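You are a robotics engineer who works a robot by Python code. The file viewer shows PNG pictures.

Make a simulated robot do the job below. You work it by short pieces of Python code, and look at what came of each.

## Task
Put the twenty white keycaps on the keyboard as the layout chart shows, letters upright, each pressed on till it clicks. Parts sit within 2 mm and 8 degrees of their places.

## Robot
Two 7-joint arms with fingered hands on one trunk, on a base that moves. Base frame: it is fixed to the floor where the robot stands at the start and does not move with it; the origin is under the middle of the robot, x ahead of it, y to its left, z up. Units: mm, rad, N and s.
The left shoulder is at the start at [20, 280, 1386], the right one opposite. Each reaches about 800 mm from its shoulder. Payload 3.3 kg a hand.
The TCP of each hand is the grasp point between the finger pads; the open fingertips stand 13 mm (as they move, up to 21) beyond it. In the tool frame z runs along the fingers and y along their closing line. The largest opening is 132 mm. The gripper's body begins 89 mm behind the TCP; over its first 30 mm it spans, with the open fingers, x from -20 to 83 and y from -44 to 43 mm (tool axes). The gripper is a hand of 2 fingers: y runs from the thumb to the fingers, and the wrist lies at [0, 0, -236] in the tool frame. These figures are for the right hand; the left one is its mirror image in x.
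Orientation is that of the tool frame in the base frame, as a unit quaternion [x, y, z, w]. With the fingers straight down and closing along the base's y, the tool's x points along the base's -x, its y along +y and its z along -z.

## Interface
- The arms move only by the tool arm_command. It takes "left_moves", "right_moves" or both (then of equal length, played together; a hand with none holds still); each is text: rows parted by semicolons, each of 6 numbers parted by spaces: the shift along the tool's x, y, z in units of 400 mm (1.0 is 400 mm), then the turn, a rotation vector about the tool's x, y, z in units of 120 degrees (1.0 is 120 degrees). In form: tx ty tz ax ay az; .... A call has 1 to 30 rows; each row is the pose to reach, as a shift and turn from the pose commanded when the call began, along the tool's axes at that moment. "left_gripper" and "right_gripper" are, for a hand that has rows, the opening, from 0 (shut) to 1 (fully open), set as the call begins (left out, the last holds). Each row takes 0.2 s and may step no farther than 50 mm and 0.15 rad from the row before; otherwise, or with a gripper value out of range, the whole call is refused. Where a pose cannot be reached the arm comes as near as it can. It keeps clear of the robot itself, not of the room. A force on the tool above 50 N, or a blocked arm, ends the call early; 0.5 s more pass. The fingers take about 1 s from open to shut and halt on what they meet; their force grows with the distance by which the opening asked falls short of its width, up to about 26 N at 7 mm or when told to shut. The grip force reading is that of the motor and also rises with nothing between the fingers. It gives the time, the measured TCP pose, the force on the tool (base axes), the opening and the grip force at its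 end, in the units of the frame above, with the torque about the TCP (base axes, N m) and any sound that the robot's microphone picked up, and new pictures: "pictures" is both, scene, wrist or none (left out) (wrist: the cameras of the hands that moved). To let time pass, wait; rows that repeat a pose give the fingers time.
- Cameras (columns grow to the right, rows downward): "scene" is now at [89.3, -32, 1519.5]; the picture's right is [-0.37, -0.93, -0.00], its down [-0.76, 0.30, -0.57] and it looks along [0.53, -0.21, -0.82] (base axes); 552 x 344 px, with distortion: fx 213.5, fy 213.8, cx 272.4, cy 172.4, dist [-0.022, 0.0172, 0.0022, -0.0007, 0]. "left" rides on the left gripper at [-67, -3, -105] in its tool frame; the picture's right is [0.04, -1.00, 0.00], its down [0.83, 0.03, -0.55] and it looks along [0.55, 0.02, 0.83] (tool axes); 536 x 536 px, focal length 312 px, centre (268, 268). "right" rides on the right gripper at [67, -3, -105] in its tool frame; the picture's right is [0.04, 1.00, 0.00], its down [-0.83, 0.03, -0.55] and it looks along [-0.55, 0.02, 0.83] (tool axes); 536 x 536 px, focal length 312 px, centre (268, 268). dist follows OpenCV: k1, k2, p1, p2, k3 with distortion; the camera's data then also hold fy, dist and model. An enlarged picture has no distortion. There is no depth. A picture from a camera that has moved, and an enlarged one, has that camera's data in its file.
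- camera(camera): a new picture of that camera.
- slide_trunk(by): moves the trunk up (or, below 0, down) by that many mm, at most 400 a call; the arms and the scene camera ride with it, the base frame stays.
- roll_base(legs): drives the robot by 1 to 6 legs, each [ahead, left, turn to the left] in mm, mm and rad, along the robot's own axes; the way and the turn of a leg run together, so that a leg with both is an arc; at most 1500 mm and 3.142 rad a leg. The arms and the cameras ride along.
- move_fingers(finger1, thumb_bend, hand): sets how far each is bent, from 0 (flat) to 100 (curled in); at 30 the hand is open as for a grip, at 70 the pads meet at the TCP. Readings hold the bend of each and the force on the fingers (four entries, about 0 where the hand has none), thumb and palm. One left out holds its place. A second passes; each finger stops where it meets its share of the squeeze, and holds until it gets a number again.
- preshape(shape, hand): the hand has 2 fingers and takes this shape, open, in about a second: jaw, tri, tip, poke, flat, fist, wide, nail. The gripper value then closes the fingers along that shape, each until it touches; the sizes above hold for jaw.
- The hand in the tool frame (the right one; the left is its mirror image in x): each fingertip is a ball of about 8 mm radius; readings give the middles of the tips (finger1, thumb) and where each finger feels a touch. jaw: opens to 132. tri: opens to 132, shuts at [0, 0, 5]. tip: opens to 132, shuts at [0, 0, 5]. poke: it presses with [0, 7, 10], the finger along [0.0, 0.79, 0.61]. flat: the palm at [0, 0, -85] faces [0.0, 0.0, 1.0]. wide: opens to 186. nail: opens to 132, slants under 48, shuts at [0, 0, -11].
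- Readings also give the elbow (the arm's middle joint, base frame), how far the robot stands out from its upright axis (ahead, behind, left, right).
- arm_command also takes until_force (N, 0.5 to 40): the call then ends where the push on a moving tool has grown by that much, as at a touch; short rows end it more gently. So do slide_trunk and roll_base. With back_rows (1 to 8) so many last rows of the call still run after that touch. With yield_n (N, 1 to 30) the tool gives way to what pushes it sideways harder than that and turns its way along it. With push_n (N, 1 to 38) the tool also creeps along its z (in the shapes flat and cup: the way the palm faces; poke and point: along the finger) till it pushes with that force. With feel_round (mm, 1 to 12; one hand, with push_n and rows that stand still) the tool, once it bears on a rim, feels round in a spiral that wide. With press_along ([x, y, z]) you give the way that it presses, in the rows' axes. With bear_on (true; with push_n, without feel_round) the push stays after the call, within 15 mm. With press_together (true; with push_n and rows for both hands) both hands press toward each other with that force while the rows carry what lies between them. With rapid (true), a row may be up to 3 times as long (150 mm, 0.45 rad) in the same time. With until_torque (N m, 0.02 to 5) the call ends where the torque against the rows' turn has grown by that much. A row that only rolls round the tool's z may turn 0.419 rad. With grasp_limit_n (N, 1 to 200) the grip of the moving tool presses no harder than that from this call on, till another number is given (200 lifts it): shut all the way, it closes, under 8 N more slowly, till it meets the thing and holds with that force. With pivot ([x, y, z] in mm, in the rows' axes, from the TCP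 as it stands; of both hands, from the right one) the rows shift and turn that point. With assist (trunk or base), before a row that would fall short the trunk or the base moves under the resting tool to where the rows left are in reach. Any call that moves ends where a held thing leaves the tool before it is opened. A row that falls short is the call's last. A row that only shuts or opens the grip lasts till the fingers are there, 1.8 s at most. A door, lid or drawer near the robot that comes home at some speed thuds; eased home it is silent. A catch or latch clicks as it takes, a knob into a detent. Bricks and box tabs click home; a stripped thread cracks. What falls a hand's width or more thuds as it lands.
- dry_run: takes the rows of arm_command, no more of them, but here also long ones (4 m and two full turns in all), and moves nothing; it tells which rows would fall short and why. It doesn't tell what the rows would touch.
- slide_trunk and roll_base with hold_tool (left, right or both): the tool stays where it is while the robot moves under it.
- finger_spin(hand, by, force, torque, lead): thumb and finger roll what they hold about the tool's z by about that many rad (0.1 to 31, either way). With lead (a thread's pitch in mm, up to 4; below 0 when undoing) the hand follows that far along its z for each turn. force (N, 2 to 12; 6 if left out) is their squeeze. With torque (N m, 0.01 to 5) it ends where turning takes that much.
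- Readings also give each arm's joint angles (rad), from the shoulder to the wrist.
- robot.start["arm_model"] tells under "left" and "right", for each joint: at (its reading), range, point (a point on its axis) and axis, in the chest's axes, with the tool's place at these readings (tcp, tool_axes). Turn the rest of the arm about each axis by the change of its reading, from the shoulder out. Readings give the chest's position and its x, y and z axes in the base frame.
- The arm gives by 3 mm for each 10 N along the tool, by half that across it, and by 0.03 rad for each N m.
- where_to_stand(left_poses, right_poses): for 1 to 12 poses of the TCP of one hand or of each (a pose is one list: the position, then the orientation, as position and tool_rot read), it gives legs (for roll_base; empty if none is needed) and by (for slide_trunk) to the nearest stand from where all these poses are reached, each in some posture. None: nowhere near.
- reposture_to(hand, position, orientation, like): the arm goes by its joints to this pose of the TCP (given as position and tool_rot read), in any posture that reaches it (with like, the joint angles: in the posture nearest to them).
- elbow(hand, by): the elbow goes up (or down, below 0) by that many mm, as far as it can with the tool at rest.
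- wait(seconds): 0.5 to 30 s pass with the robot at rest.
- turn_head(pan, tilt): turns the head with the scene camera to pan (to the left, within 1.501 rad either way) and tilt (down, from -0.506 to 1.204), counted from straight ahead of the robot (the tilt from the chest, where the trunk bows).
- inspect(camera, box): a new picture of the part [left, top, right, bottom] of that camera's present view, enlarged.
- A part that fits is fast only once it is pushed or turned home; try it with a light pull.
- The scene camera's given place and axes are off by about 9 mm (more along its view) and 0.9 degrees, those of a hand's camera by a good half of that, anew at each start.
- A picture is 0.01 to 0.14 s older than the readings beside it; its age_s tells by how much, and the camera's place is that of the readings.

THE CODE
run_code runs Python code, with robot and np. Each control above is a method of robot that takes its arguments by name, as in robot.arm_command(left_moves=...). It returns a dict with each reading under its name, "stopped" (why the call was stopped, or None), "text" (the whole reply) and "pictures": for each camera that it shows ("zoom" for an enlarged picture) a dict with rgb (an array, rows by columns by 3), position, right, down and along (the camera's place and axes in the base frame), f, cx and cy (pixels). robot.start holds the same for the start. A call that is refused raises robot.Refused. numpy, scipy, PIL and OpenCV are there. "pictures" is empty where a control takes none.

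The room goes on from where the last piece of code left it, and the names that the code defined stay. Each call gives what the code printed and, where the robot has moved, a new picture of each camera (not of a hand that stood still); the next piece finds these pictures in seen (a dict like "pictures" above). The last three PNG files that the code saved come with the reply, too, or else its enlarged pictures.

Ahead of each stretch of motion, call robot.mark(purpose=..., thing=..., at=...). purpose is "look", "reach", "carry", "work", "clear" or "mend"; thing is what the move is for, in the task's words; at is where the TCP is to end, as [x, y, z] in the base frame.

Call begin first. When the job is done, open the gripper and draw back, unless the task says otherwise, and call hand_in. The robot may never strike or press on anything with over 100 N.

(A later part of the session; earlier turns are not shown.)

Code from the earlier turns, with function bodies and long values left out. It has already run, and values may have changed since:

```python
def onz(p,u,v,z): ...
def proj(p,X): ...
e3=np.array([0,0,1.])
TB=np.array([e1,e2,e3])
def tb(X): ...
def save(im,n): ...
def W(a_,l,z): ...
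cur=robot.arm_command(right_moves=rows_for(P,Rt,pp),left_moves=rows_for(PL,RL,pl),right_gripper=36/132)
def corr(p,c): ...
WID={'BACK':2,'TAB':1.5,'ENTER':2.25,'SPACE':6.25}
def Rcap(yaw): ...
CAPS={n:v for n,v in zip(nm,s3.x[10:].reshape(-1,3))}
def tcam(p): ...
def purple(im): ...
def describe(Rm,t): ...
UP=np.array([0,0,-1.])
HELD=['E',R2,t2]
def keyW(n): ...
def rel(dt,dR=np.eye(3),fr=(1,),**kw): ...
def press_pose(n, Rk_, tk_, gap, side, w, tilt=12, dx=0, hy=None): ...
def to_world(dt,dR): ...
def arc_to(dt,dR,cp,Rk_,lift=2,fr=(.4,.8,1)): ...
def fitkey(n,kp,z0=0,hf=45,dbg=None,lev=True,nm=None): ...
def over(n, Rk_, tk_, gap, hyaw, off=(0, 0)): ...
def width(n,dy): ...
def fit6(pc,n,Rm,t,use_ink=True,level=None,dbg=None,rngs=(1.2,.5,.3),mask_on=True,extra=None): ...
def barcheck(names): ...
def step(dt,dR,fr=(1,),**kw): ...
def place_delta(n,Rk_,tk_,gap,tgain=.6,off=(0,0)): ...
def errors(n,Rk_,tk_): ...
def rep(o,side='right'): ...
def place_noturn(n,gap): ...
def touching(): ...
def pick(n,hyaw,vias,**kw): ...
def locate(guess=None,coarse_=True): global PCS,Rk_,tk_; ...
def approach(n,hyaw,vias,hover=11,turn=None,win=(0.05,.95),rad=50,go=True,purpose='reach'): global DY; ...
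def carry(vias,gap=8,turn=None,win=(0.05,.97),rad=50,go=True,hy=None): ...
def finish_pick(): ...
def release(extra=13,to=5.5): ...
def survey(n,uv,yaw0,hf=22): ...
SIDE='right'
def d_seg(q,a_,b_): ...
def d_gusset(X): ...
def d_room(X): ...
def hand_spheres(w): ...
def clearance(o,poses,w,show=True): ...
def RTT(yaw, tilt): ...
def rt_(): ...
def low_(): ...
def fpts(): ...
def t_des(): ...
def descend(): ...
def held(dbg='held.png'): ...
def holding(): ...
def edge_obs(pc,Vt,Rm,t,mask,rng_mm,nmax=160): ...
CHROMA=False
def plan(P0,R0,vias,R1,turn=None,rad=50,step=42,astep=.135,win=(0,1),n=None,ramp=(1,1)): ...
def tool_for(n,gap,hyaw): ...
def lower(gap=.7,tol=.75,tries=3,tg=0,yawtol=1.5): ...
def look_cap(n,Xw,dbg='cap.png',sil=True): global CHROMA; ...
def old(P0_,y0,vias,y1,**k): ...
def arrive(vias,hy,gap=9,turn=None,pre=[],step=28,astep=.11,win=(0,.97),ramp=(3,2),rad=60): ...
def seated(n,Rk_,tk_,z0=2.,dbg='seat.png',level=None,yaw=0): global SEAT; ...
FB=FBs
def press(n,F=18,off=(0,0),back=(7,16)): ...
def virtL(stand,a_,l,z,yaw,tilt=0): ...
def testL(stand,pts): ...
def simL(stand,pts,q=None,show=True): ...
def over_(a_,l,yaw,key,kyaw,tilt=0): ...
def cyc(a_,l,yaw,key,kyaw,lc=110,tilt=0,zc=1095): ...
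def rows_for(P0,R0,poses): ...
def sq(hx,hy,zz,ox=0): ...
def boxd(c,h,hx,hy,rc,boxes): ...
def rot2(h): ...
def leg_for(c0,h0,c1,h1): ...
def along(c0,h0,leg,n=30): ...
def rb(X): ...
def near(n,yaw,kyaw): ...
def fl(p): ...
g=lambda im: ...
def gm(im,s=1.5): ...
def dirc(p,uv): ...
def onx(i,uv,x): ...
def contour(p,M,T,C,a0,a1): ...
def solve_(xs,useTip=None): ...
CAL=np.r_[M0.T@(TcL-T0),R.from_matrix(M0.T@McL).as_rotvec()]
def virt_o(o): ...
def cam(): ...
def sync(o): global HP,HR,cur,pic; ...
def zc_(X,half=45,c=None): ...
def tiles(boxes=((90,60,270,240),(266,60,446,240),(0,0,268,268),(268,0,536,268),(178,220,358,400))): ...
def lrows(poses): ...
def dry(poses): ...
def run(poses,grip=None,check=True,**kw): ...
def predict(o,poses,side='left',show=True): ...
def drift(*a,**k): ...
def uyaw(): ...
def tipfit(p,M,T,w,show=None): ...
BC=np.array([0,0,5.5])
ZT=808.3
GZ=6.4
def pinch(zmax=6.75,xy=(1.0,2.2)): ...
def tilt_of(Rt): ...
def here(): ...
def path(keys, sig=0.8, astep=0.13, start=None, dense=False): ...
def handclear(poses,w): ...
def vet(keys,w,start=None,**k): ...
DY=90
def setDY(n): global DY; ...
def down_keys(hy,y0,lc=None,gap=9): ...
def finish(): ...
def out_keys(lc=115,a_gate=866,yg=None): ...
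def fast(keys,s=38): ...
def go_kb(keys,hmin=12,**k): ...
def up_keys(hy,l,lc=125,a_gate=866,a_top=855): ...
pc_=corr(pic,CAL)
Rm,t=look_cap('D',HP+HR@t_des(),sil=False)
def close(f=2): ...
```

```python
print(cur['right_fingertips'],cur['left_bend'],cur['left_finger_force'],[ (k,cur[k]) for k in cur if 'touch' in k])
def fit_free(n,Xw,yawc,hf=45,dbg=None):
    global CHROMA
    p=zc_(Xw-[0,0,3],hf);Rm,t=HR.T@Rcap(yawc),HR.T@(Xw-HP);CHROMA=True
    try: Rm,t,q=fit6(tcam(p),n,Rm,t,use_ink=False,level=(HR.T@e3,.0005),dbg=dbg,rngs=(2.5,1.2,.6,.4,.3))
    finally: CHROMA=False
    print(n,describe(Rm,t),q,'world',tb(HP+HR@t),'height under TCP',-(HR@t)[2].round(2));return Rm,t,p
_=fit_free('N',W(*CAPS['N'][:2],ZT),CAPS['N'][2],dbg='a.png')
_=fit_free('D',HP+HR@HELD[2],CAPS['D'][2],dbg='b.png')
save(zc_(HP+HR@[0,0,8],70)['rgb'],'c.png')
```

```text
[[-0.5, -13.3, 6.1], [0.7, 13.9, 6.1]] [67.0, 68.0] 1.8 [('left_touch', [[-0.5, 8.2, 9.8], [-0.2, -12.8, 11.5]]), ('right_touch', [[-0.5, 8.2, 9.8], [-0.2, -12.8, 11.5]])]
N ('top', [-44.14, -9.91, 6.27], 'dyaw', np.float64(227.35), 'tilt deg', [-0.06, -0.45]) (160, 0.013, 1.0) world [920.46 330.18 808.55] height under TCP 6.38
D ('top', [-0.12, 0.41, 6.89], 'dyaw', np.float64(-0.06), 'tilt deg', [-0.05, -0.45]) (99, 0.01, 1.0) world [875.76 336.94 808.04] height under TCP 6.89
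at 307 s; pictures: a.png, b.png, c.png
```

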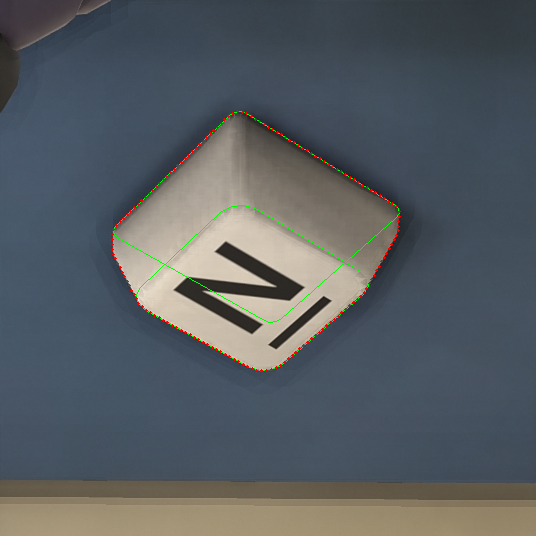

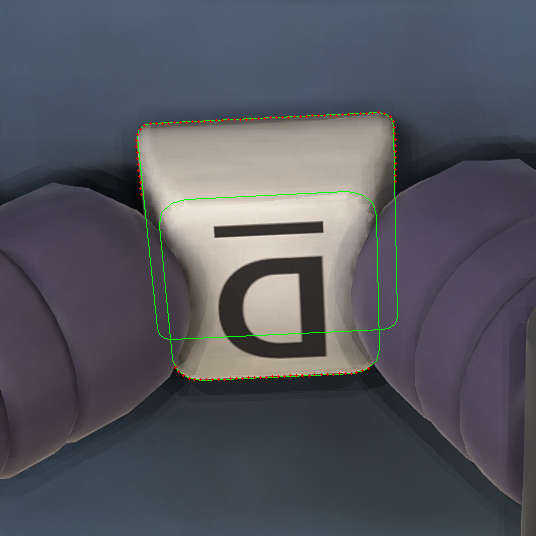

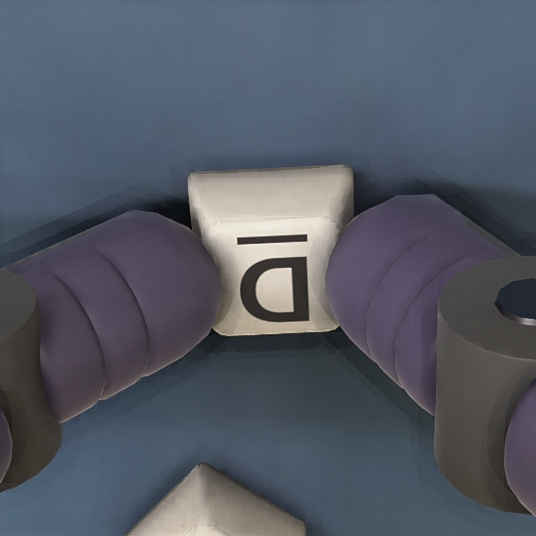

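```python
def held_c(dbg='held.png'):
    global CHROMA
    n=HELD[0];hf={1:45,1.5:55,2:65,2.25:70}.get(WID.get(n,1),165);up=rt_().T@UP
    p=zc_(HP+HR@(HELD[2]+[0,0,3]),hf);CHROMA=True
    try: R2,t2,q=fit6(tcam(p),n,HELD[1],HELD[2],dbg=dbg,level=(up,.05),rngs=(1.8,1.,.5,.3))
    finally: CHROMA=False
    print('held(c)',describe(rt_()@R2,BC+rt_()@(t2-BC)),q);HELD[1:]=[R2,t2]
HELD[1:]=list(_[:2])
robot.mark(purpose='carry',thing='keycap D',at=(keyW('D')+[0,0,FB]).round().tolist())
o=run([(HP+[0,0,d],HR) for d in (2,6,12)],check=False);held_c();print(holding(),cur['right_fingertips'],cur['left_touch'])
```

```text
t 308.2 F [0.2, -0.8, 0.0] open 11.8 ff [1.8, 1.8] q [1.19, 1.11, -2.1, 1.15, -0.69, 0.16, 1.0] elbow [ 746.  402. 1283.] stopped None
held(c) ('top', [-0.02, 0.11, 5.95], 'dyaw', np.float64(0.09), 'tilt deg', [0.02, 0.83]) (104, 0.01, 1.0)
True [[-0.0, -13.1, 4.6], [0.1, 13.7, 5.1]] [[-0.1, 6.8, 7.1], [0.0, -7.6, 7.7]]
at 308 s; pictures: scene, left, held.png
```

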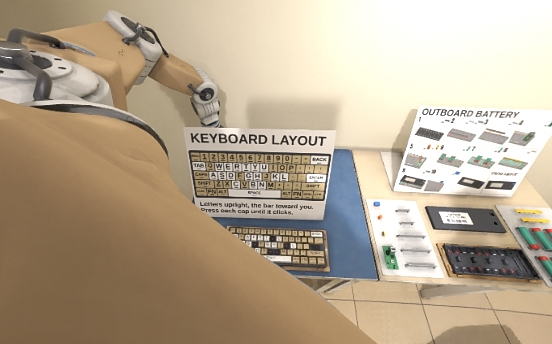

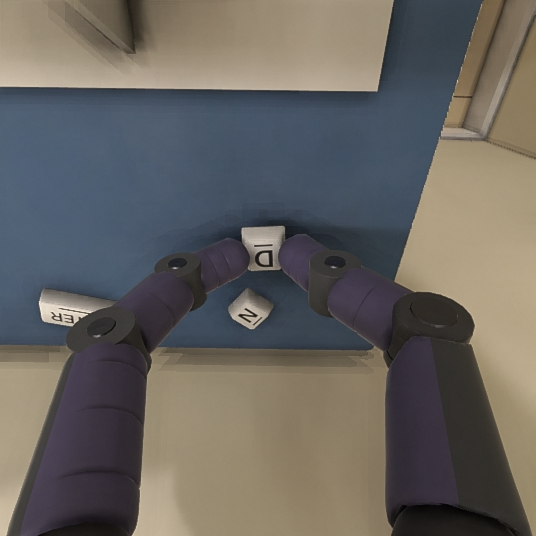

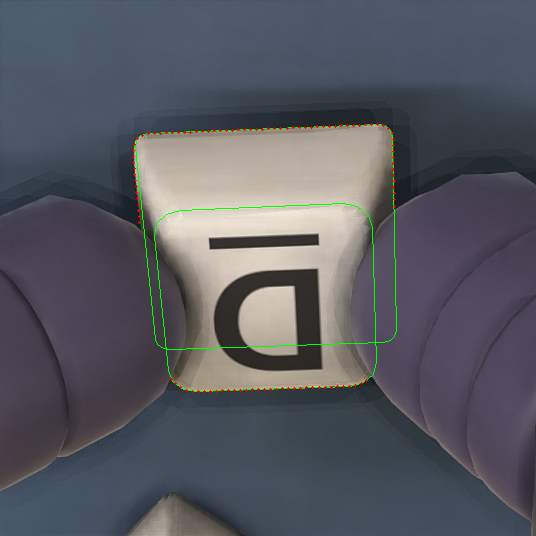

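```python
def out_keys2(lc=130,a_gate=883,yg=343,lift=True):
    h=here();l=h[1]
    return ([(h[0]+.15*(a_gate-h[0]),l,h[2]+14,h[3],h[4],11)] if lift else [])+[(a_gate+1,l,905,yg+2,0,32),(a_gate+1,lc+(l-lc)*.75,1045,yg,0,34),(855,lc+(l-lc)*.5,1112,yg,0,38)]
keys=out_keys2(lift=False)+fast(down_keys(360,343,lc=130))
go_kb(keys,13)
```

```text
hand: chart, wall, strut [15.8 15.  26.4] at [4.7 5.  0. ]
pred q [ 1.24  0.39 -2.24  2.19 -1.05 -0.7   2.48] maxerr 0.0 elbow [ 727.  207. 1242.] q7 0.66 2.54 q3min -2.24 q4max 2.41 q5min -1.45
rows 26 hand (15.0, 4, 'wall', [0.0, 0.0, -236.0]) arm (17.0, 4, 'wall', 0)
['every row is in reach']
t 314.4 F [0.2, 0.4, -0.5] open 11.8 ff [1.6, 1.5] q [1.15, 0.44, -2.17, 2.2, -1.13, -0.75, 2.45] elbow [ 727.  223. 1227.] stopped None
   at [535.89 171.81 854.97] yaw -0.1 aim [537.32 169.13 859.2 ]
bars 11 rms mm 0.011
kb [575.1  249.77 834.73]
held ('top', [-0.36, -0.2, 6.53], 'dyaw', np.float64(-0.1), 'tilt deg', [0.13, 0.11]) (103, 0.024, 0.97)
cap base off stem [-2.86 -0.54  5.7 ] yaw -0.27 tilt [0.54 0.22] finger gaps [6.09 5.83]
at 314 s; pictures: scene, left, held.png
```

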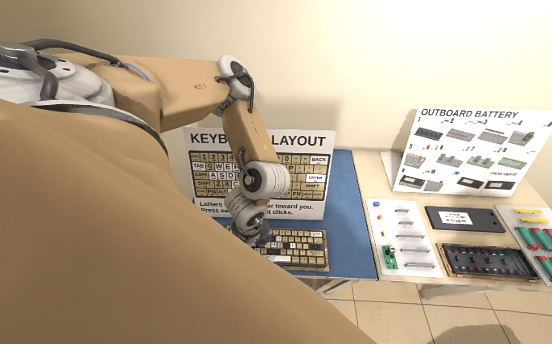

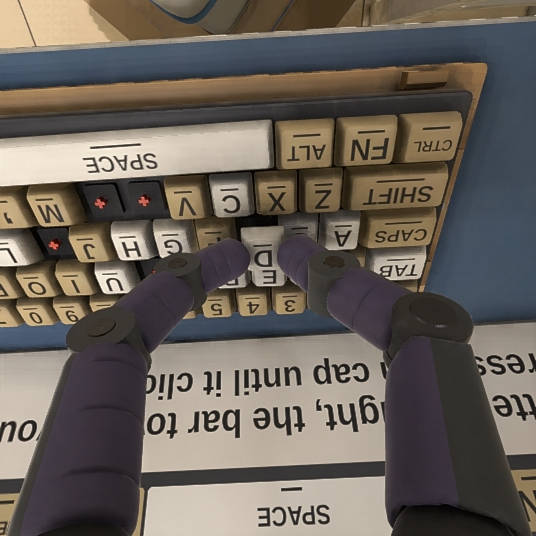

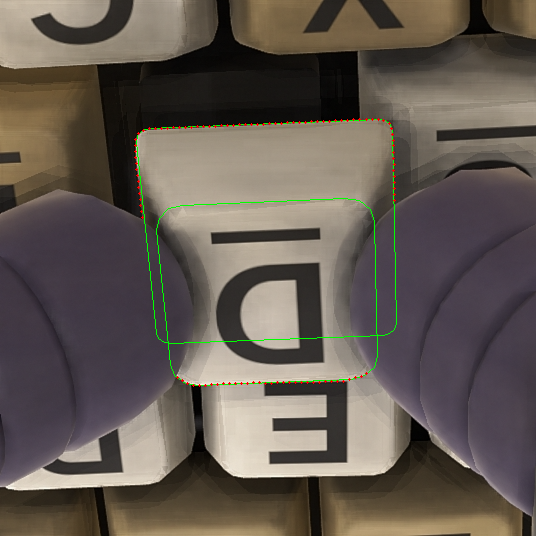

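```python
finish()
```

```text
cap base off stem [-2.86 -0.54  5.7 ] yaw -0.27 tilt [0.54 0.22] finger gaps [6.09 5.83]
t 315.3 F [0.7, 0.1, 0.3] open 11.8 ff [1.5, 1.5] q [1.14, 0.44, -2.16, 2.17, -1.12, -0.75, 2.42] elbow [ 722.  220. 1224.] stopped None
bars 13 rms mm 0.050
   asked [ 2.86  0.54 -5.13] got [ 2.7   0.28 -3.9 ]
held ('top', [-0.37, -0.2, 6.56], 'dyaw', np.float64(0.11), 'tilt deg', [0.19, 0.51]) (104, 0.013, 0.99)
cap base off stem [-0.21 -0.26  1.78] yaw -0.00 tilt [0.93 0.31] finger gaps [2.19 1.93]
aligned True
t 316.8 F [-0.2, 0.0, 0.2] open 24.6 ff [0.1, 0.0] q [1.15, 0.44, -2.16, 2.19, -1.13, -0.74, 2.44] elbow [ 726.  223. 1227.] stopped None
bars 13 rms mm 0.010
D top off place [-0.04  0.23  0.53] yaw 0.14 tilt [0.36 0.13] (159, 0.019, 0.82)
 bar D [-0.02  0.55  0.14] slope [0.03 0.5 ]
tips over key [-0.6   0.3   5.56] mid 0.5
t 320.7 F [-0.6, 0.8, 0.2] open 0.0 ff [0.0, 0.0] q [1.17, 0.44, -2.15, 2.23, -1.18, -0.74, 2.5] elbow [ 726.  222. 1231.] stopped None
   > a touch in row 8; it went on from row 12
   > heard: snap
bars 13 rms mm 0.013
['E', 'R', 'BACK', 'C', 'A', 'TAB', 'W', 'S', 'G', 'SPACE', 'H', 'L', 'U', 'T', 'D']
at 321 s; pictures: scene, left, held.png, seat.png
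```

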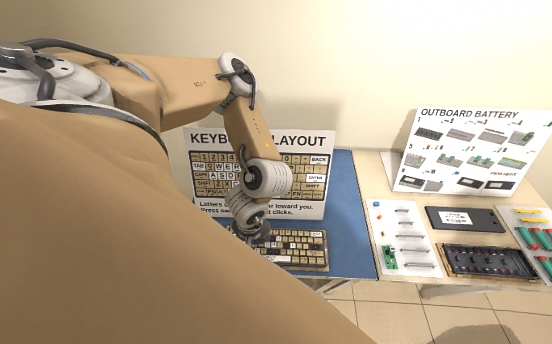

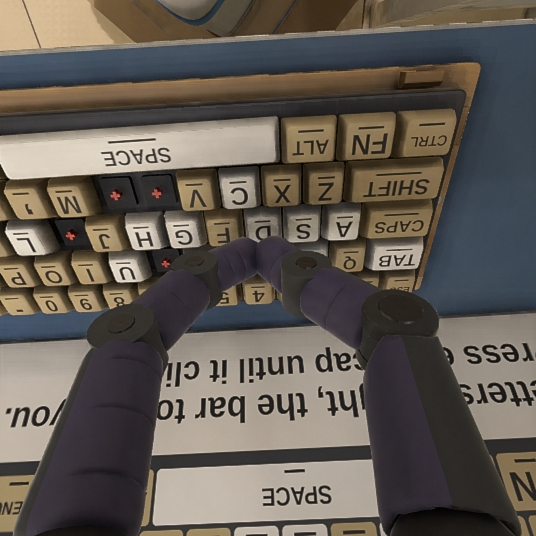

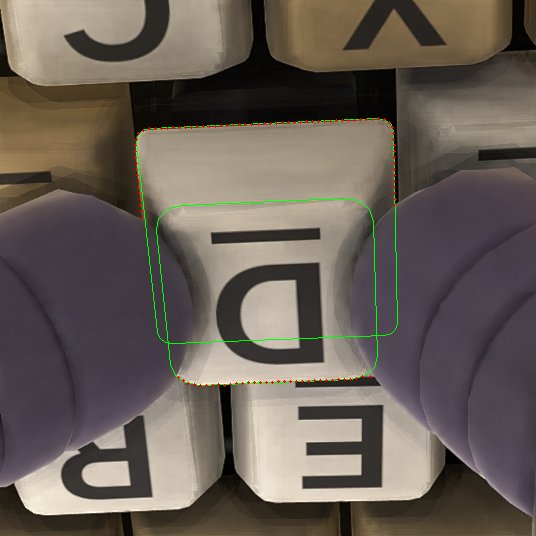

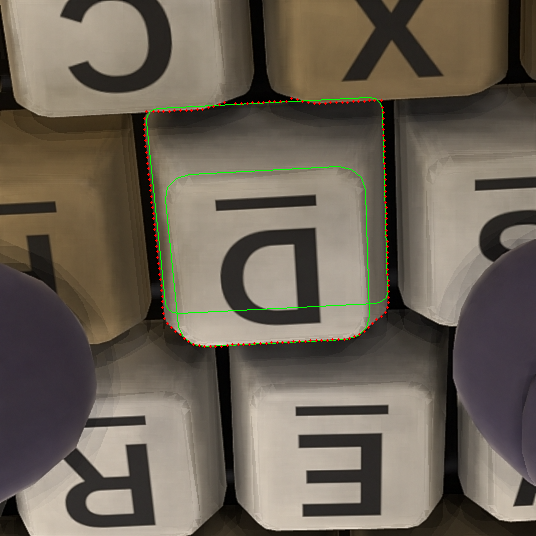

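```python
WALL=953
TILT=8;a_,l,yw=CAPS['Y'];hy=yw+360;print(CAPS['Y'])
X=tb(W(a_,l,ZT)-RTT(hy,TILT)@t_des());print(X)
def in_keys(X,hy,tilt,yg=345,a_gate=895,tg=None,lc=115,hover=12):
    h=here();y0=h[3];f=lambda s:y0+(yg-y0)*s;l=X[1];tg=tilt if tg is None else tg
    return [(h[0]+18,h[1]*.8+lc*.2,h[2]+40,f(.07),0,36),(690,lc*.7+h[1]*.3,1062,f(.6),0,45),(755,lc+max(0,l-lc)*.1,1112,f(.8),0,42),(858,lc+(l-lc)*.5,1112,yg,tg*.5,38),(a_gate,lc+(l-lc)*.75,1035,yg,tg,34),(a_gate+1,l,925,yg,tg,30),(X[0]-4,l,X[2]+34,hy,tilt,30),(X[0]-2,l,X[2]+hover,hy,tilt,12)]
for ag in (896,900,904):
    keys=in_keys(X,hy,TILT,a_gate=ag);pp,hc,ac,ok=vet(keys,25)
print(handclear([(W(*X),RTT(hy,TILT))],25))
```

```text
[912.69  81.95  -5.04]
[911.93  82.01 815.2 ]
hand: chart, wall, strut [14.1 12.9 45.1] at [16.3 23.7 23.7]
pred q [ 1.16  0.24 -2.31  0.31 -0.74  0.44  1.15] maxerr 0.1 elbow [ 698.  175. 1220.] q7 1.08 2.51 q3min -2.31 q4max 2.38 q5min -1.45
rows 24 hand (12.9, 23, 'wall', [-36.0, 0.0, -125.0]) arm (25.9, 23, 'wall', 0)
['every row is in reach']
hand: chart, wall, strut [18.1 12.9 45.1] at [16.3 23.7 23.7]
pred q [ 1.16  0.24 -2.31  0.31 -0.74  0.44  1.15] maxerr 0.1 elbow [ 698.  175. 1220.] q7 1.06 2.51 q3min -2.31 q4max 2.38 q5min -1.45
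rows 24 hand (12.9, 23, 'wall', [-36.0, 0.0, -125.0]) arm (25.9, 23, 'wall', 0)
['every row is in reach']
hand: chart, wall, strut [22.1 12.9 45.1] at [16.3 23.7 23.7]
pred q [ 1.16  0.24 -2.31  0.31 -0.75  0.44  1.15] maxerr 0.2 elbow [ 697.  175. 1220.] q7 1.05 2.51 q3min -2.31 q4max 2.38 q5min -1.45
rows 24 hand (12.9, 23, 'wall', [-36.0, 0.0, -125.0]) arm (25.9, 23, 'wall', 0)
['every row is in reach']
[[48.05 10.89 44.13]]
at 321 s; pictures: scene
```

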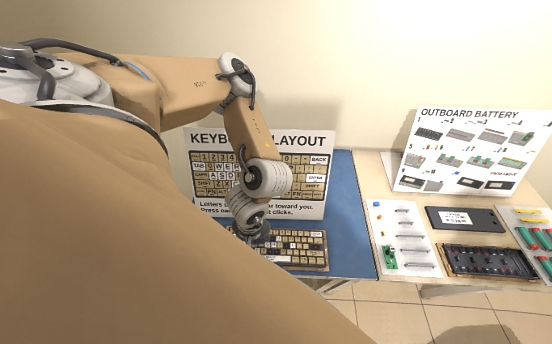

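```python
keys=in_keys(X,hy,TILT,a_gate=902)
for dz in (-1,10,20,30):
    pp=path(keys[:-1]+[(X[0],X[1],X[2]+dz,hy,TILT,12)]);predict(cur,pp);print(dz,dry(pp))
```

```text
pred q [ 1.11  0.2  -2.55  0.24 -0.57  0.59  1.36] maxerr 1.1 elbow [ 687.  176. 1204.] q7 1.06 2.51 q3min -2.55 q4max 2.38 q5min -1.45
-1 ['every row is in reach']
pred q [ 1.15  0.22 -2.4   0.27 -0.69  0.51  1.22] maxerr 0.1 elbow [ 693.  174. 1215.] q7 1.06 2.51 q3min -2.4 q4max 2.38 q5min -1.45
10 ['every row is in reach']
pred q [ 1.19  0.28 -2.25  0.37 -0.79  0.39  1.11] maxerr 0.2 elbow [ 706.  179. 1230.] q7 1.06 2.51 q3min -2.25 q4max 2.38 q5min -1.45
20 ['every row is in reach']
pred q [ 1.24  0.33 -2.19  0.48 -0.82  0.3   1.09] maxerr 0.2 elbow [ 718.  188. 1244.] q7 1.06 2.51 q3min -2.19 q4max 2.38 q5min -1.45
30 ['every row is in reach']
at 321 s; pictures: scene
```

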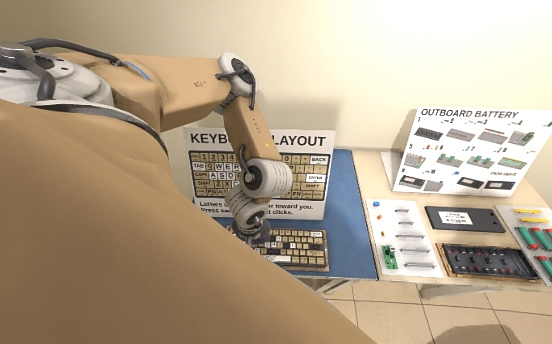

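```python
keys=in_keys(X,hy,TILT,a_gate=902)[:-2]+[(X[0]-3,X[1],X[2]+41,hy,TILT,24)]
pp,hc,ac,ok=vet(keys,25);assert ok and hc>11
robot.mark(purpose='reach',thing='keycap Y',at=W(*X).round().tolist())
o=run(pp,grip=25,grasp_limit_n=12);assert o['stopped'] is None
o=sync(robot.slide_trunk(by=-28));rep(o);print(here(),cur['chest position'],setDY('Y'))
Rm,t=look_cap('Y',W(a_,l,ZT));print(t-t_des())
```

```text
hand: chart, wall, strut [20.1 13.9 50.3] at [16.  21.7 21.7]
pred q [ 1.29  0.39 -2.14  0.62 -0.86  0.23  1.11] maxerr 0.1 elbow [ 729.  200. 1259.] q7 1.06 2.51 q3min -2.14 q4max 2.38 q5min -1.45
rows 22 hand (13.9, 21, 'wall', [-36.0, 0.0, -125.0]) arm (26.8, 21, 'wall', 0)
['every row is in reach']
t 325.6 F [0.0, -0.6, 0.6] open 25.0 ff [0.0, 0.0] q [1.32, 0.43, -2.18, 0.72, -0.84, 0.21, 1.16] elbow [ 734.  208. 1267.] stopped None
   at [909.99  80.09 855.62] yaw -5.3 aim [908.93  82.01 856.2 ]
t 326.6 F [0.5, 0.2, 0.4] open 25.0 ff [0.0, 0.1] q [1.16, 0.41, -1.54, 0.44, -1.06, -0.13, 0.67] elbow [ 725.  204. 1213.] stopped None
[909.73  81.16 826.48 354.65   7.74] [298.1, -0.6, 1322.8] 0
silhouette poor 4.888615071285267
Y ('top', [0.41, 2.67, 17.83], 'dyaw', np.float64(0.16), 'tilt deg', [7.7, -0.0]) (160, 0.022, 1.0) world [911.96  83.63 808.75]
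[ 0.21  2.67 10.89]
at 327 s; pictures: scene, right, left, cap.png
```

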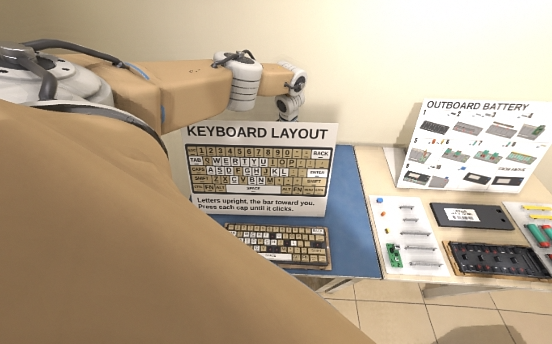

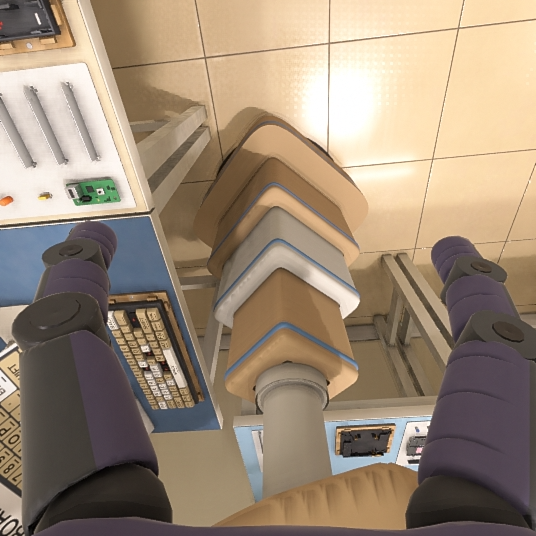

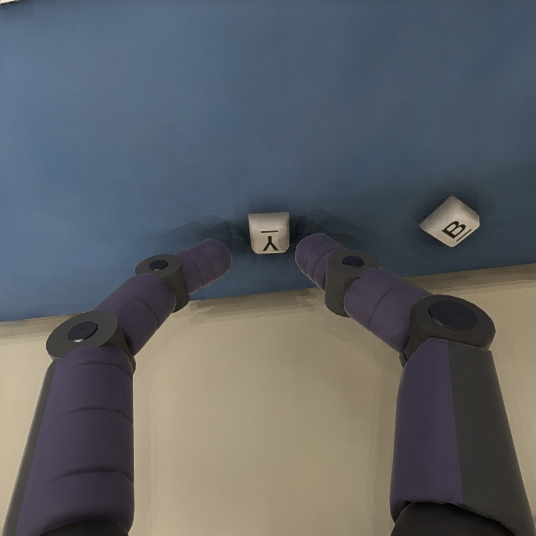

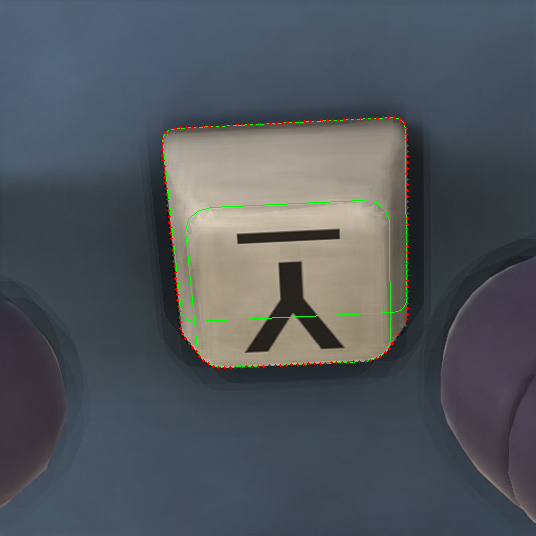

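```python
def close(f=2):
    n=HELD[0];ff=cur[SIDE+'_finger forces'];m=ff[0]+ff[4];up=HR.T@e3*(0 if m<.4 else float(np.clip(.25+.27*m,0,1.3)))
    rel(up,np.eye(3),(1,1),grip=0,grasp_limit_n=f)
    for k in range(3):
        ff=cur[SIDE+'_finger forces']
        if cur[SIDE+'_opening']<width(n,DY)-4 and min(ff[0],ff[4])>.7: break
        rel(HR.T@e3*(.5 if max(ff[0],ff[4])>1.2 else 0),np.eye(3),(1,1))
    held_c()
pp=[(HP+HR@(t-t_des())+[0,0,-1],HR)];print(dry(pp));c=clearance(cur,pp,25)
assert dry(pp)[0].startswith('every') and c[1]>10
pinch()
```

```text
['every row is in reach']
pred q [ 1.17  0.27 -1.93  0.25 -0.95  0.22  0.82] maxerr 0.1 elbow [ 704.  174. 1200.] q7 0.82 0.82 q3min -1.93 q4max 0.25 q5min -0.95
rows 1 hand (11.0, 0, 'wall', [-36.0, 0.0, -125.0]) arm (23.5, 0, 'wall', 0)
t 327.4 F [-1.0, -0.5, 1.3] open 25.4 ff [1.1, 0.8] q [1.15, 0.31, -1.63, 0.25, -1.01, -0.01, 0.63] elbow [ 709.  181. 1204.] stopped None
Y ('top', [0.6, 1.37, 6.61], 'dyaw', np.float64(-0.34), 'tilt deg', [8.12, -0.23]) (160, 0.026, 1.0) world [912.27  83.53 808.94]
   off the wanted pinch [ 0.44  1.37 -0.27]
ff [1.1, 0.1, 0.1, 0.1, 0.8, 0.0]
t 328.4 F [0.2, -0.5, 0.8] open 12.4 ff [1.9, 1.8] q [1.16, 0.33, -1.67, 0.29, -1.01, 0.0, 0.68] elbow [ 710.  188. 1206.] stopped None
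held(c) ('top', [1.88, -0.42, 6.65], 'dyaw', np.float64(-0.92), 'tilt deg', [0.16, 1.26]) (107, 0.011, 1.0)
holding True
at 328 s; pictures: scene, left, cap.png, held.png
```

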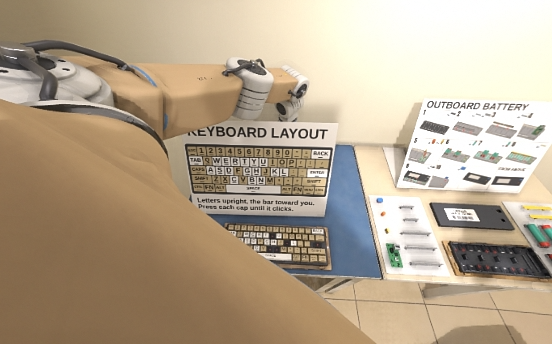

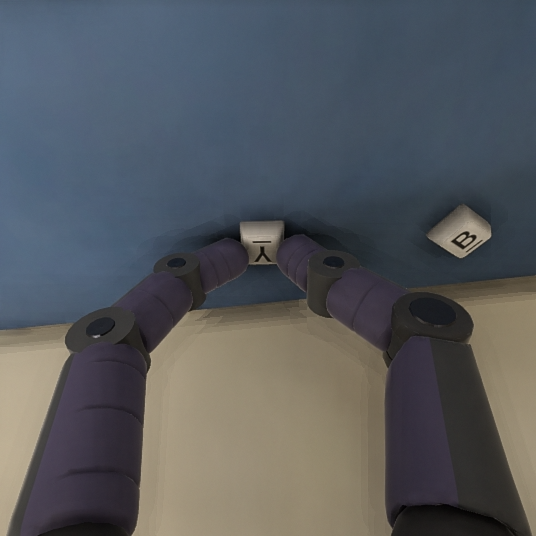

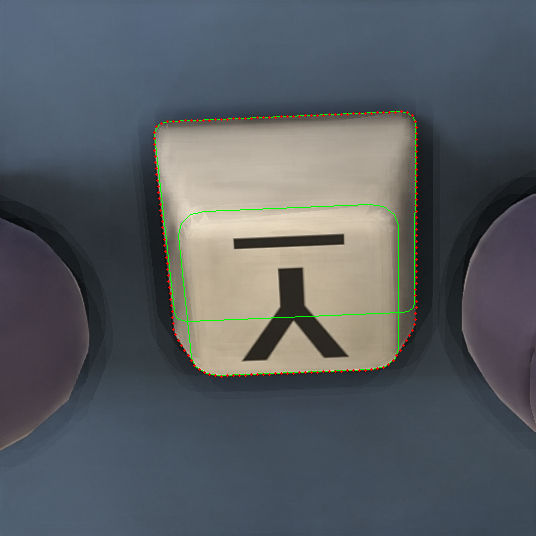

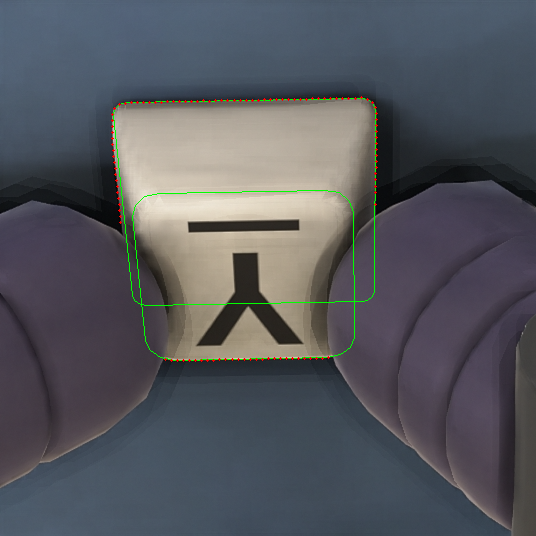

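```python
robot.mark(purpose='carry',thing='keycap Y',at=(keyW('Y')+[0,0,FB]).round().tolist())
o=run([(HP+W(-d*.25,0,d),HR) for d in (2,7,16)],check=False);held_c();print(holding(),cur['right_fingertips'],cur['left_touch'],here())
def out_keys3(lc=115,a_gate=902,yg=345,lift=True):
    h=here();l=h[1];tg=TILT
    return ([(h[0]+.2*(a_gate-h[0]),l,h[2]+14,h[3],h[4],11)] if lift else [])+[(a_gate+1,l,915,yg+2,tg,30),(a_gate,lc+(l-lc)*.75,1035,yg,tg,34),(866,lc+(l-lc)*.5,1112,yg,tg,38)]
def down_keys(hy,y0,lc=None,gap=9):
    X,Rt=tool_for(HELD[0],gap,hy);x=tb(X);lc=min(115,max(x[1],60)) if lc is None else lc;f=lambda s:y0+(hy-y0)*s;t_=TILT
    return [(768,lc,1112,f(.2),t_,32),(695,lc*.7+x[1]*.3,1062,f(.4),t_,32),(x[0]+18,x[1],x[2]+42,f(.93),t_,32),(x[0],x[1],x[2]+12,hy,t_,22),(x[0],x[1],x[2],hy,t_,9)]
keys=out_keys3(lift=False,lc=90)+fast(down_keys(360,345,lc=90))
pp,hc,ac,ok=vet(keys,12)
```

```text
t 329.6 F [-0.3, 0.3, 0.0] open 9.9 ff [2.1, 2.1] q [1.17, 0.48, -1.56, 0.62, -1.07, -0.17, 0.78] elbow [ 735.  220. 1217.] stopped None
held(c) ('top', [1.9, -1.23, 7.36], 'dyaw', np.float64(-0.58), 'tilt deg', [0.3, 2.25]) (109, 0.01, 1.0)
True [[0.1, -14.7, 5.9], [-0.3, 11.6, 4.8]] [[0.2, 8.7, 8.0], [0.0, -5.6, 7.5]] [908.03  83.75 833.3  355.21   8.25]
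hand: chart, wall, strut [19.7 15.6 46.9] at [5. 0. 0.]
pred q [ 1.33  0.18 -2.17  2.16 -1.3  -0.6   2.77] maxerr 0.2 elbow [ 701.  144. 1238.] q7 0.77 2.81 q3min -2.17 q4max 2.38 q5min -1.45
rows 24 hand (16.1, 0, 'wall', [-36.0, 0.0, -125.0]) arm (27.8, 3, 'wall', 3)
['every row is in reach']
at 330 s; pictures: scene, left, held.png
```

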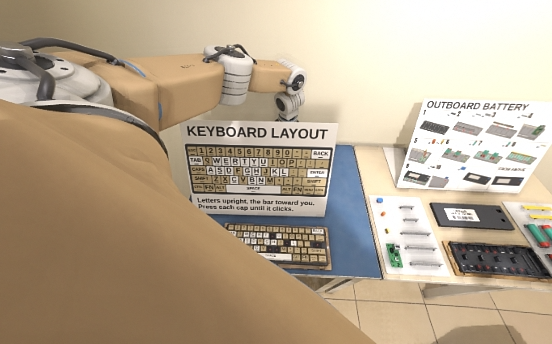

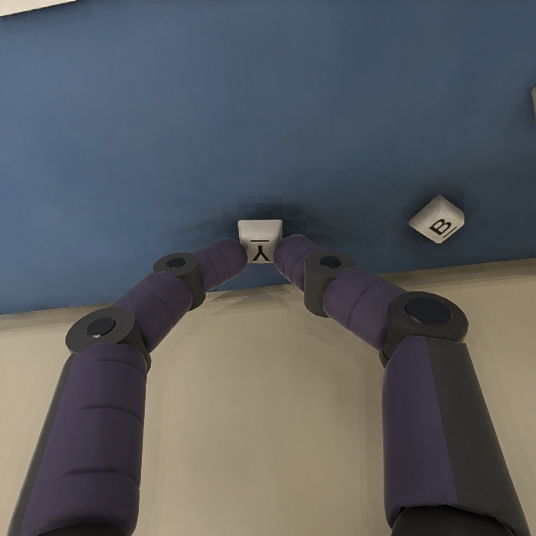

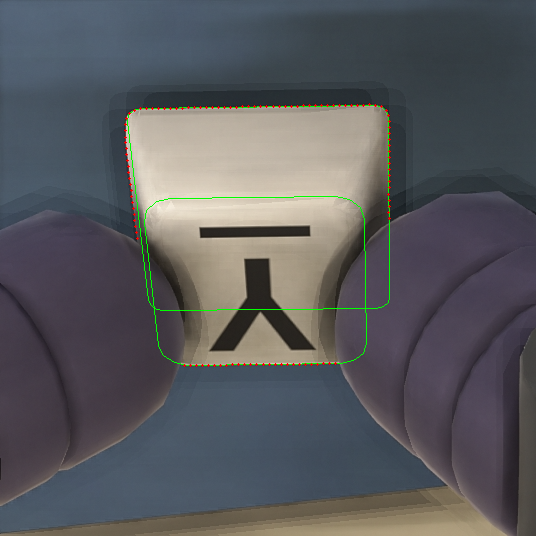

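```python
def setdown_regrip(a_new,l_new=None,hy_new=None,dz=.3):
    global TILT
    n=HELD[0];h=here();l_new=h[1] if l_new is None else l_new
    cw=HR@HELD[2];X=W(a_new,l_new,ZT+.5+dz)-cw;x=tb(X)
    keys=[(x[0]+.15*(h[0]-x[0]),x[1],max(h[2]-4,x[2]+5),h[3],h[4],16),(x[0],x[1],x[2],h[3],h[4],5)]
    pp,hc,ac,ok=vet(keys,12,sig=.6);assert ok and hc>8
    robot.mark(purpose='carry',thing='keycap '+n,at=X.round().tolist())
    o=run(pp);held_c();cw=tb(HP+HR@HELD[2]);print('cap at',cw)
    A=TB@HR@HELD[1];CAPS[n]=np.array([cw[0],cw[1],np.degrees(np.arctan2(A[1,0],A[0,0]))+90]);print(CAPS[n])
setdown_regrip(877)
```

```text
hand: chart, wall, strut [14.  17.6 29.6] at [5.7 0.  5.7]
pred q [ 1.11  0.53 -1.53  0.8  -1.05 -0.26  0.88] maxerr 0.1 elbow [ 736.  240. 1205.] q7 0.8 0.88 q3min -1.56 q4max 0.81 q5min -1.08
rows 6 hand (14.0, 5, 'chart', [0.0, 0.0, -236.0]) arm (15.3, 5, 'chart', 1)
['every row is in reach']
t 331.7 F [1.1, -0.3, 0.6] open 8.6 ff [1.9, 2.3] q [1.1, 0.56, -1.52, 0.86, -1.06, -0.28, 0.9] elbow [ 736.  247. 1204.] stopped None
   at [876.75  84.74 815.78] yaw -4.7 aim [878.2   84.85 816.41]
held(c) ('top', [1.63, -0.64, 7.76], 'dyaw', np.float64(-1.64), 'tilt deg', [0.32, -2.52]) (103, 0.022, 1.0)
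cap at [875.86  84.15 808.08]
[875.86  84.15  -6.38]
at 332 s; pictures: scene, left, held.png
```

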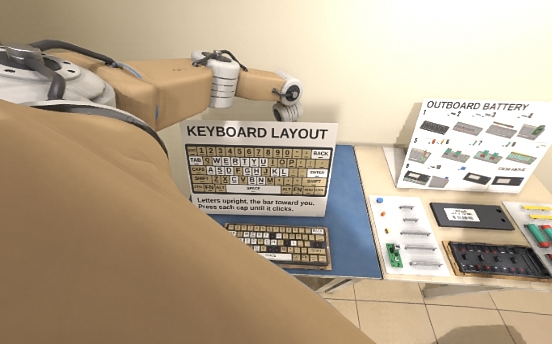

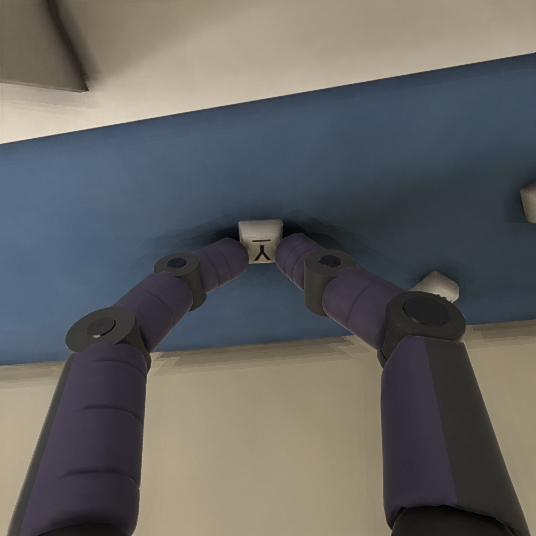

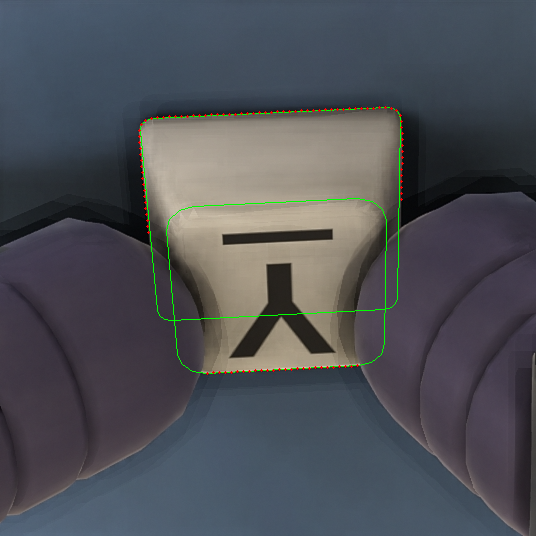

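```python
def reopen_upright(n,hy=None,w=None,above=4):
    global TILT
    TILT=0;a_,l,yw=CAPS[n];h=here();hy=yw+90*np.round((h[3]-yw)/90) if hy is None else hy
    w=width(n,int(round((yw-hy)/90))*90)+7 if w is None else w
    pp=[(HP+[0,0,.5],HR)]+path([(a_,l,ZT+GZ+above,hy,0,10)],sig=.4,astep=.07,start=h+[0,0,1.5,0,0]);c=clearance(cur,pp,w);assert c[0]>8 and c[1]>8
    robot.mark(purpose='reach',thing='keycap '+n,at=W(a_,l,ZT+GZ).round().tolist())
    run(pp,grip=w,grasp_limit_n=12);print('DY',setDY(n));return look_cap(n,W(a_,l,ZT),sil=False)
Rm,t=reopen_upright('Y')
pinch()
```

```text
pred q [ 1.19  0.26 -1.99  0.27 -1.04  0.36  0.83] maxerr 0.1 elbow [ 705.  171. 1205.] q7 0.68 0.88 q3min -1.99 q4max 0.81 q5min -1.11
rows 4 hand (12.8, 0, 'chart', [0.0, 0.0, -236.0]) arm (14.1, 0, 'chart', 1)
t 333.9 F [0.4, 0.5, -0.2] open 26.2 ff [0.0, 0.1] q [1.19, 0.31, -1.86, 0.33, -1.08, 0.24, 0.77] elbow [ 709.  180. 1210.] stopped None
   at [877.15  83.96 819.99] yaw -6.6 aim [875.86  84.15 818.7 ]
DY 0
Y ('top', [0.5, 0.78, 11.19], 'dyaw', np.float64(0.21), 'tilt deg', [-0.09, -0.11]) (160, 0.018, 1.0) world [876.73  84.82 808.81]
t 334.5 F [-0.9, -0.1, 3.4] open 26.0 ff [2.4, 0.1] q [1.18, 0.29, -1.92, 0.3, -1.05, 0.3, 0.79] elbow [ 705.  176. 1206.] stopped None
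Y ('top', [-0.24, 0.35, 5.88], 'dyaw', np.float64(0.23), 'tilt deg', [-0.07, 0.02]) (160, 0.025, 1.0) world [877.38  83.36 808.45]
   off the wanted pinch [-0.24  0.35 -0.52]
ff [2.4, 0.1, 0.0, 0.2, 0.1, 0.0]
t 335.5 F [-0.1, 0.0, -1.2] open 11.1 ff [1.1, 1.3] q [1.2, 0.32, -1.91, 0.36, -1.05, 0.27, 0.81] elbow [ 712.  183. 1209.] stopped None
held(c) ('top', [0.38, -0.34, 6.85], 'dyaw', np.float64(0.01), 'tilt deg', [-0.02, -0.57]) (101, 0.01, 1.0)
holding True
at 336 s; pictures: scene, left, cap.png, held.png
```

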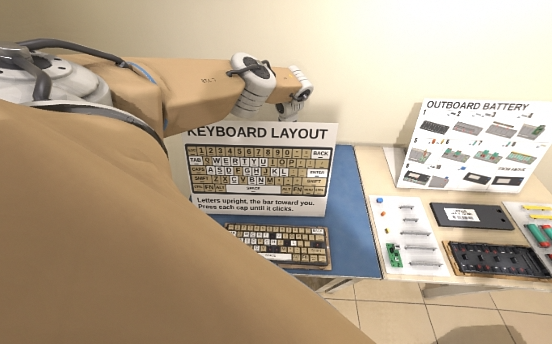

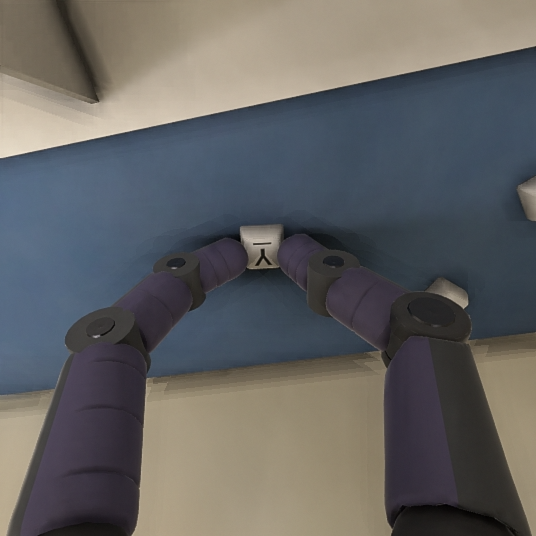

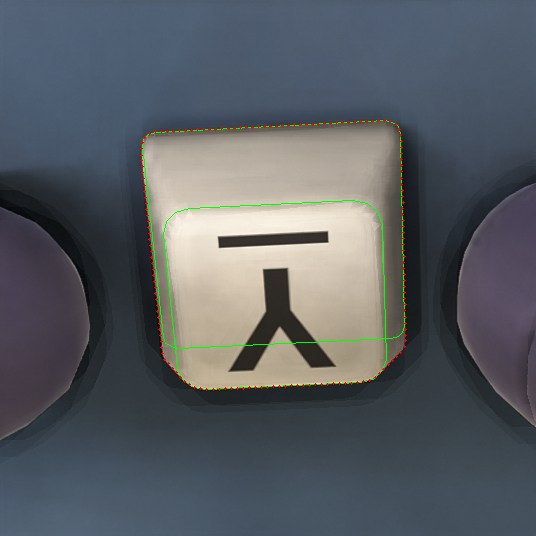

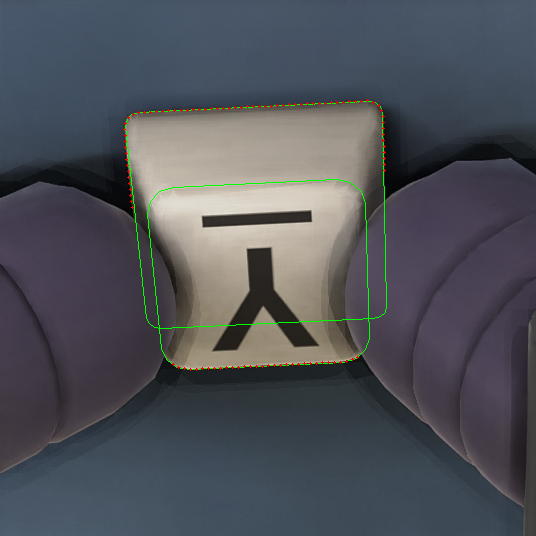

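```python
keys=out_keys2(lc=95)+fast(down_keys(360,343,lc=95))
go_kb(keys,13)
```

```text
hand: chart, wall, strut [15.9 17.  35.9] at [6. 6. 0.]
pred q [ 1.34  0.36 -2.11  2.14 -1.15 -0.52  2.48] maxerr 0.2 elbow [ 730.  189. 1242.] q7 0.72 2.51 q3min -2.11 q4max 2.3 q5min -1.45
rows 25 hand (16.0, 5, 'chart', [68.0, 0.0, -108.0]) arm (18.7, 5, 'wall', 3)
['every row is in reach']
t 341.4 F [-0.3, 0.2, -0.4] open 10.2 ff [1.5, 1.4] q [1.38, 0.33, -2.19, 2.17, -1.08, -0.53, 2.51] elbow [ 723.  177. 1254.] stopped None
   at [554.14 118.31 860.31] yaw 0.0 aim [556.73 117.38 859.2 ]
bars 22 rms mm 0.015
kb [574.86 249.71 833.83]
held ('top', [0.23, -0.45, 7.63], 'dyaw', np.float64(0.15), 'tilt deg', [0.22, -2.47]) (102, 0.013, 0.95)
cap base off stem [-1.02 -1.83 10.66] yaw 0.03 tilt [-2.35  0.53] finger gaps [12.04 11.97]
at 341 s; pictures: scene, left, held.png
```

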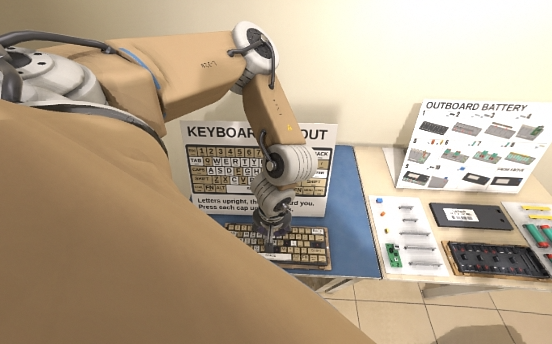

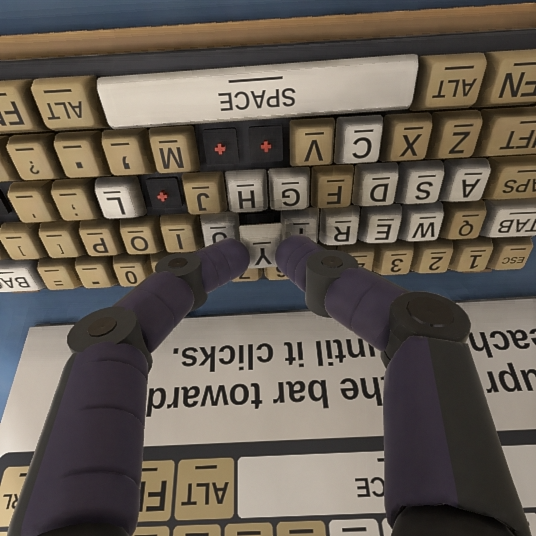

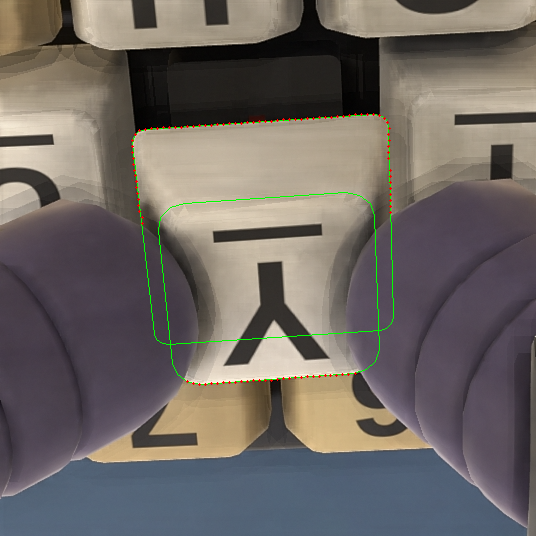

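```python
barcheck(['D','L','H']);finish()
```

```text
bar D [ 0.03 -0.01  0.14] slope [-0.36  0.34]
 bar L [-0.07 -0.01 -0.36] slope [0.53 0.34]
 bar H [-0.01 -0.01  0.02] slope [0.08 0.34]
cap base off stem [-1.02 -1.83 10.66] yaw 0.03 tilt [-2.35  0.53] finger gaps [12.04 11.97]
t 342.3 F [0.4, -0.1, -0.2] open 10.2 ff [1.5, 1.4] q [1.35, 0.34, -2.19, 2.12, -1.05, -0.54, 2.45] elbow [ 727.  182. 1248.] stopped None
bars 19 rms mm 0.015
   asked [  1.02   1.83 -11.27] got [  2.18   2.56 -12.39]
held ('top', [0.26, -0.43, 7.6], 'dyaw', np.float64(0.12), 'tilt deg', [0.19, -2.59]) (103, 0.012, 1.0)
cap base off stem [ 1.15  0.71 -1.7 ] yaw 0.04 tilt [-2.45  0.51] finger gaps [-0.34 -0.42]
t 342.8 F [-0.1, 0.0, 0.3] open 10.2 ff [1.5, 1.4] q [1.35, 0.34, -2.19, 2.12, -1.05, -0.54, 2.46] elbow [ 727.  182. 1248.] stopped None
bars 19 rms mm 0.016
   asked [-0.98 -0.6   0.95] got [-1.52 -0.59  0.86]
held ('top', [0.28, -0.44, 7.59], 'dyaw', np.float64(0.06), 'tilt deg', [0.21, -2.84]) (103, 0.012, 1.0)
cap base off stem [-0.33  0.1  -0.83] yaw 0.01 tilt [-2.72  0.55] finger gaps [0.51 0.44]
aligned True
t 344.4 F [-0.3, 0.5, 0.5] open 21.8 ff [0.0, 0.0] q [1.36, 0.34, -2.19, 2.14, -1.07, -0.54, 2.47] elbow [ 728.  182. 1246.] stopped None
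bars 20 rms mm 0.016
Y top off place [-0.23  0.14  0.85] yaw 0.10 tilt [0.38 0.3 ] (158, 0.019, 0.85)
 bar Y [-0.19  0.68 -0.07] slope [0.05 0.49]
tips over key [-1.85  1.07  5.22] mid 0.4
t 347.4 F [-0.8, 0.3, 0.0] open 0.0 ff [0.0, 0.1] q [1.37, 0.34, -2.17, 2.16, -1.09, -0.52, 2.5] elbow [ 726.  183. 1253.] stopped None
   > a touch in row 9; it went on from row 12
   > heard: snap
bars 23 rms mm 0.016
['E', 'R', 'BACK', 'C', 'A', 'TAB', 'W', 'S', 'G', 'SPACE', 'H', 'L', 'U', 'T', 'D', 'Y']
at 347 s; pictures: scene, left, held.png, seat.png
```

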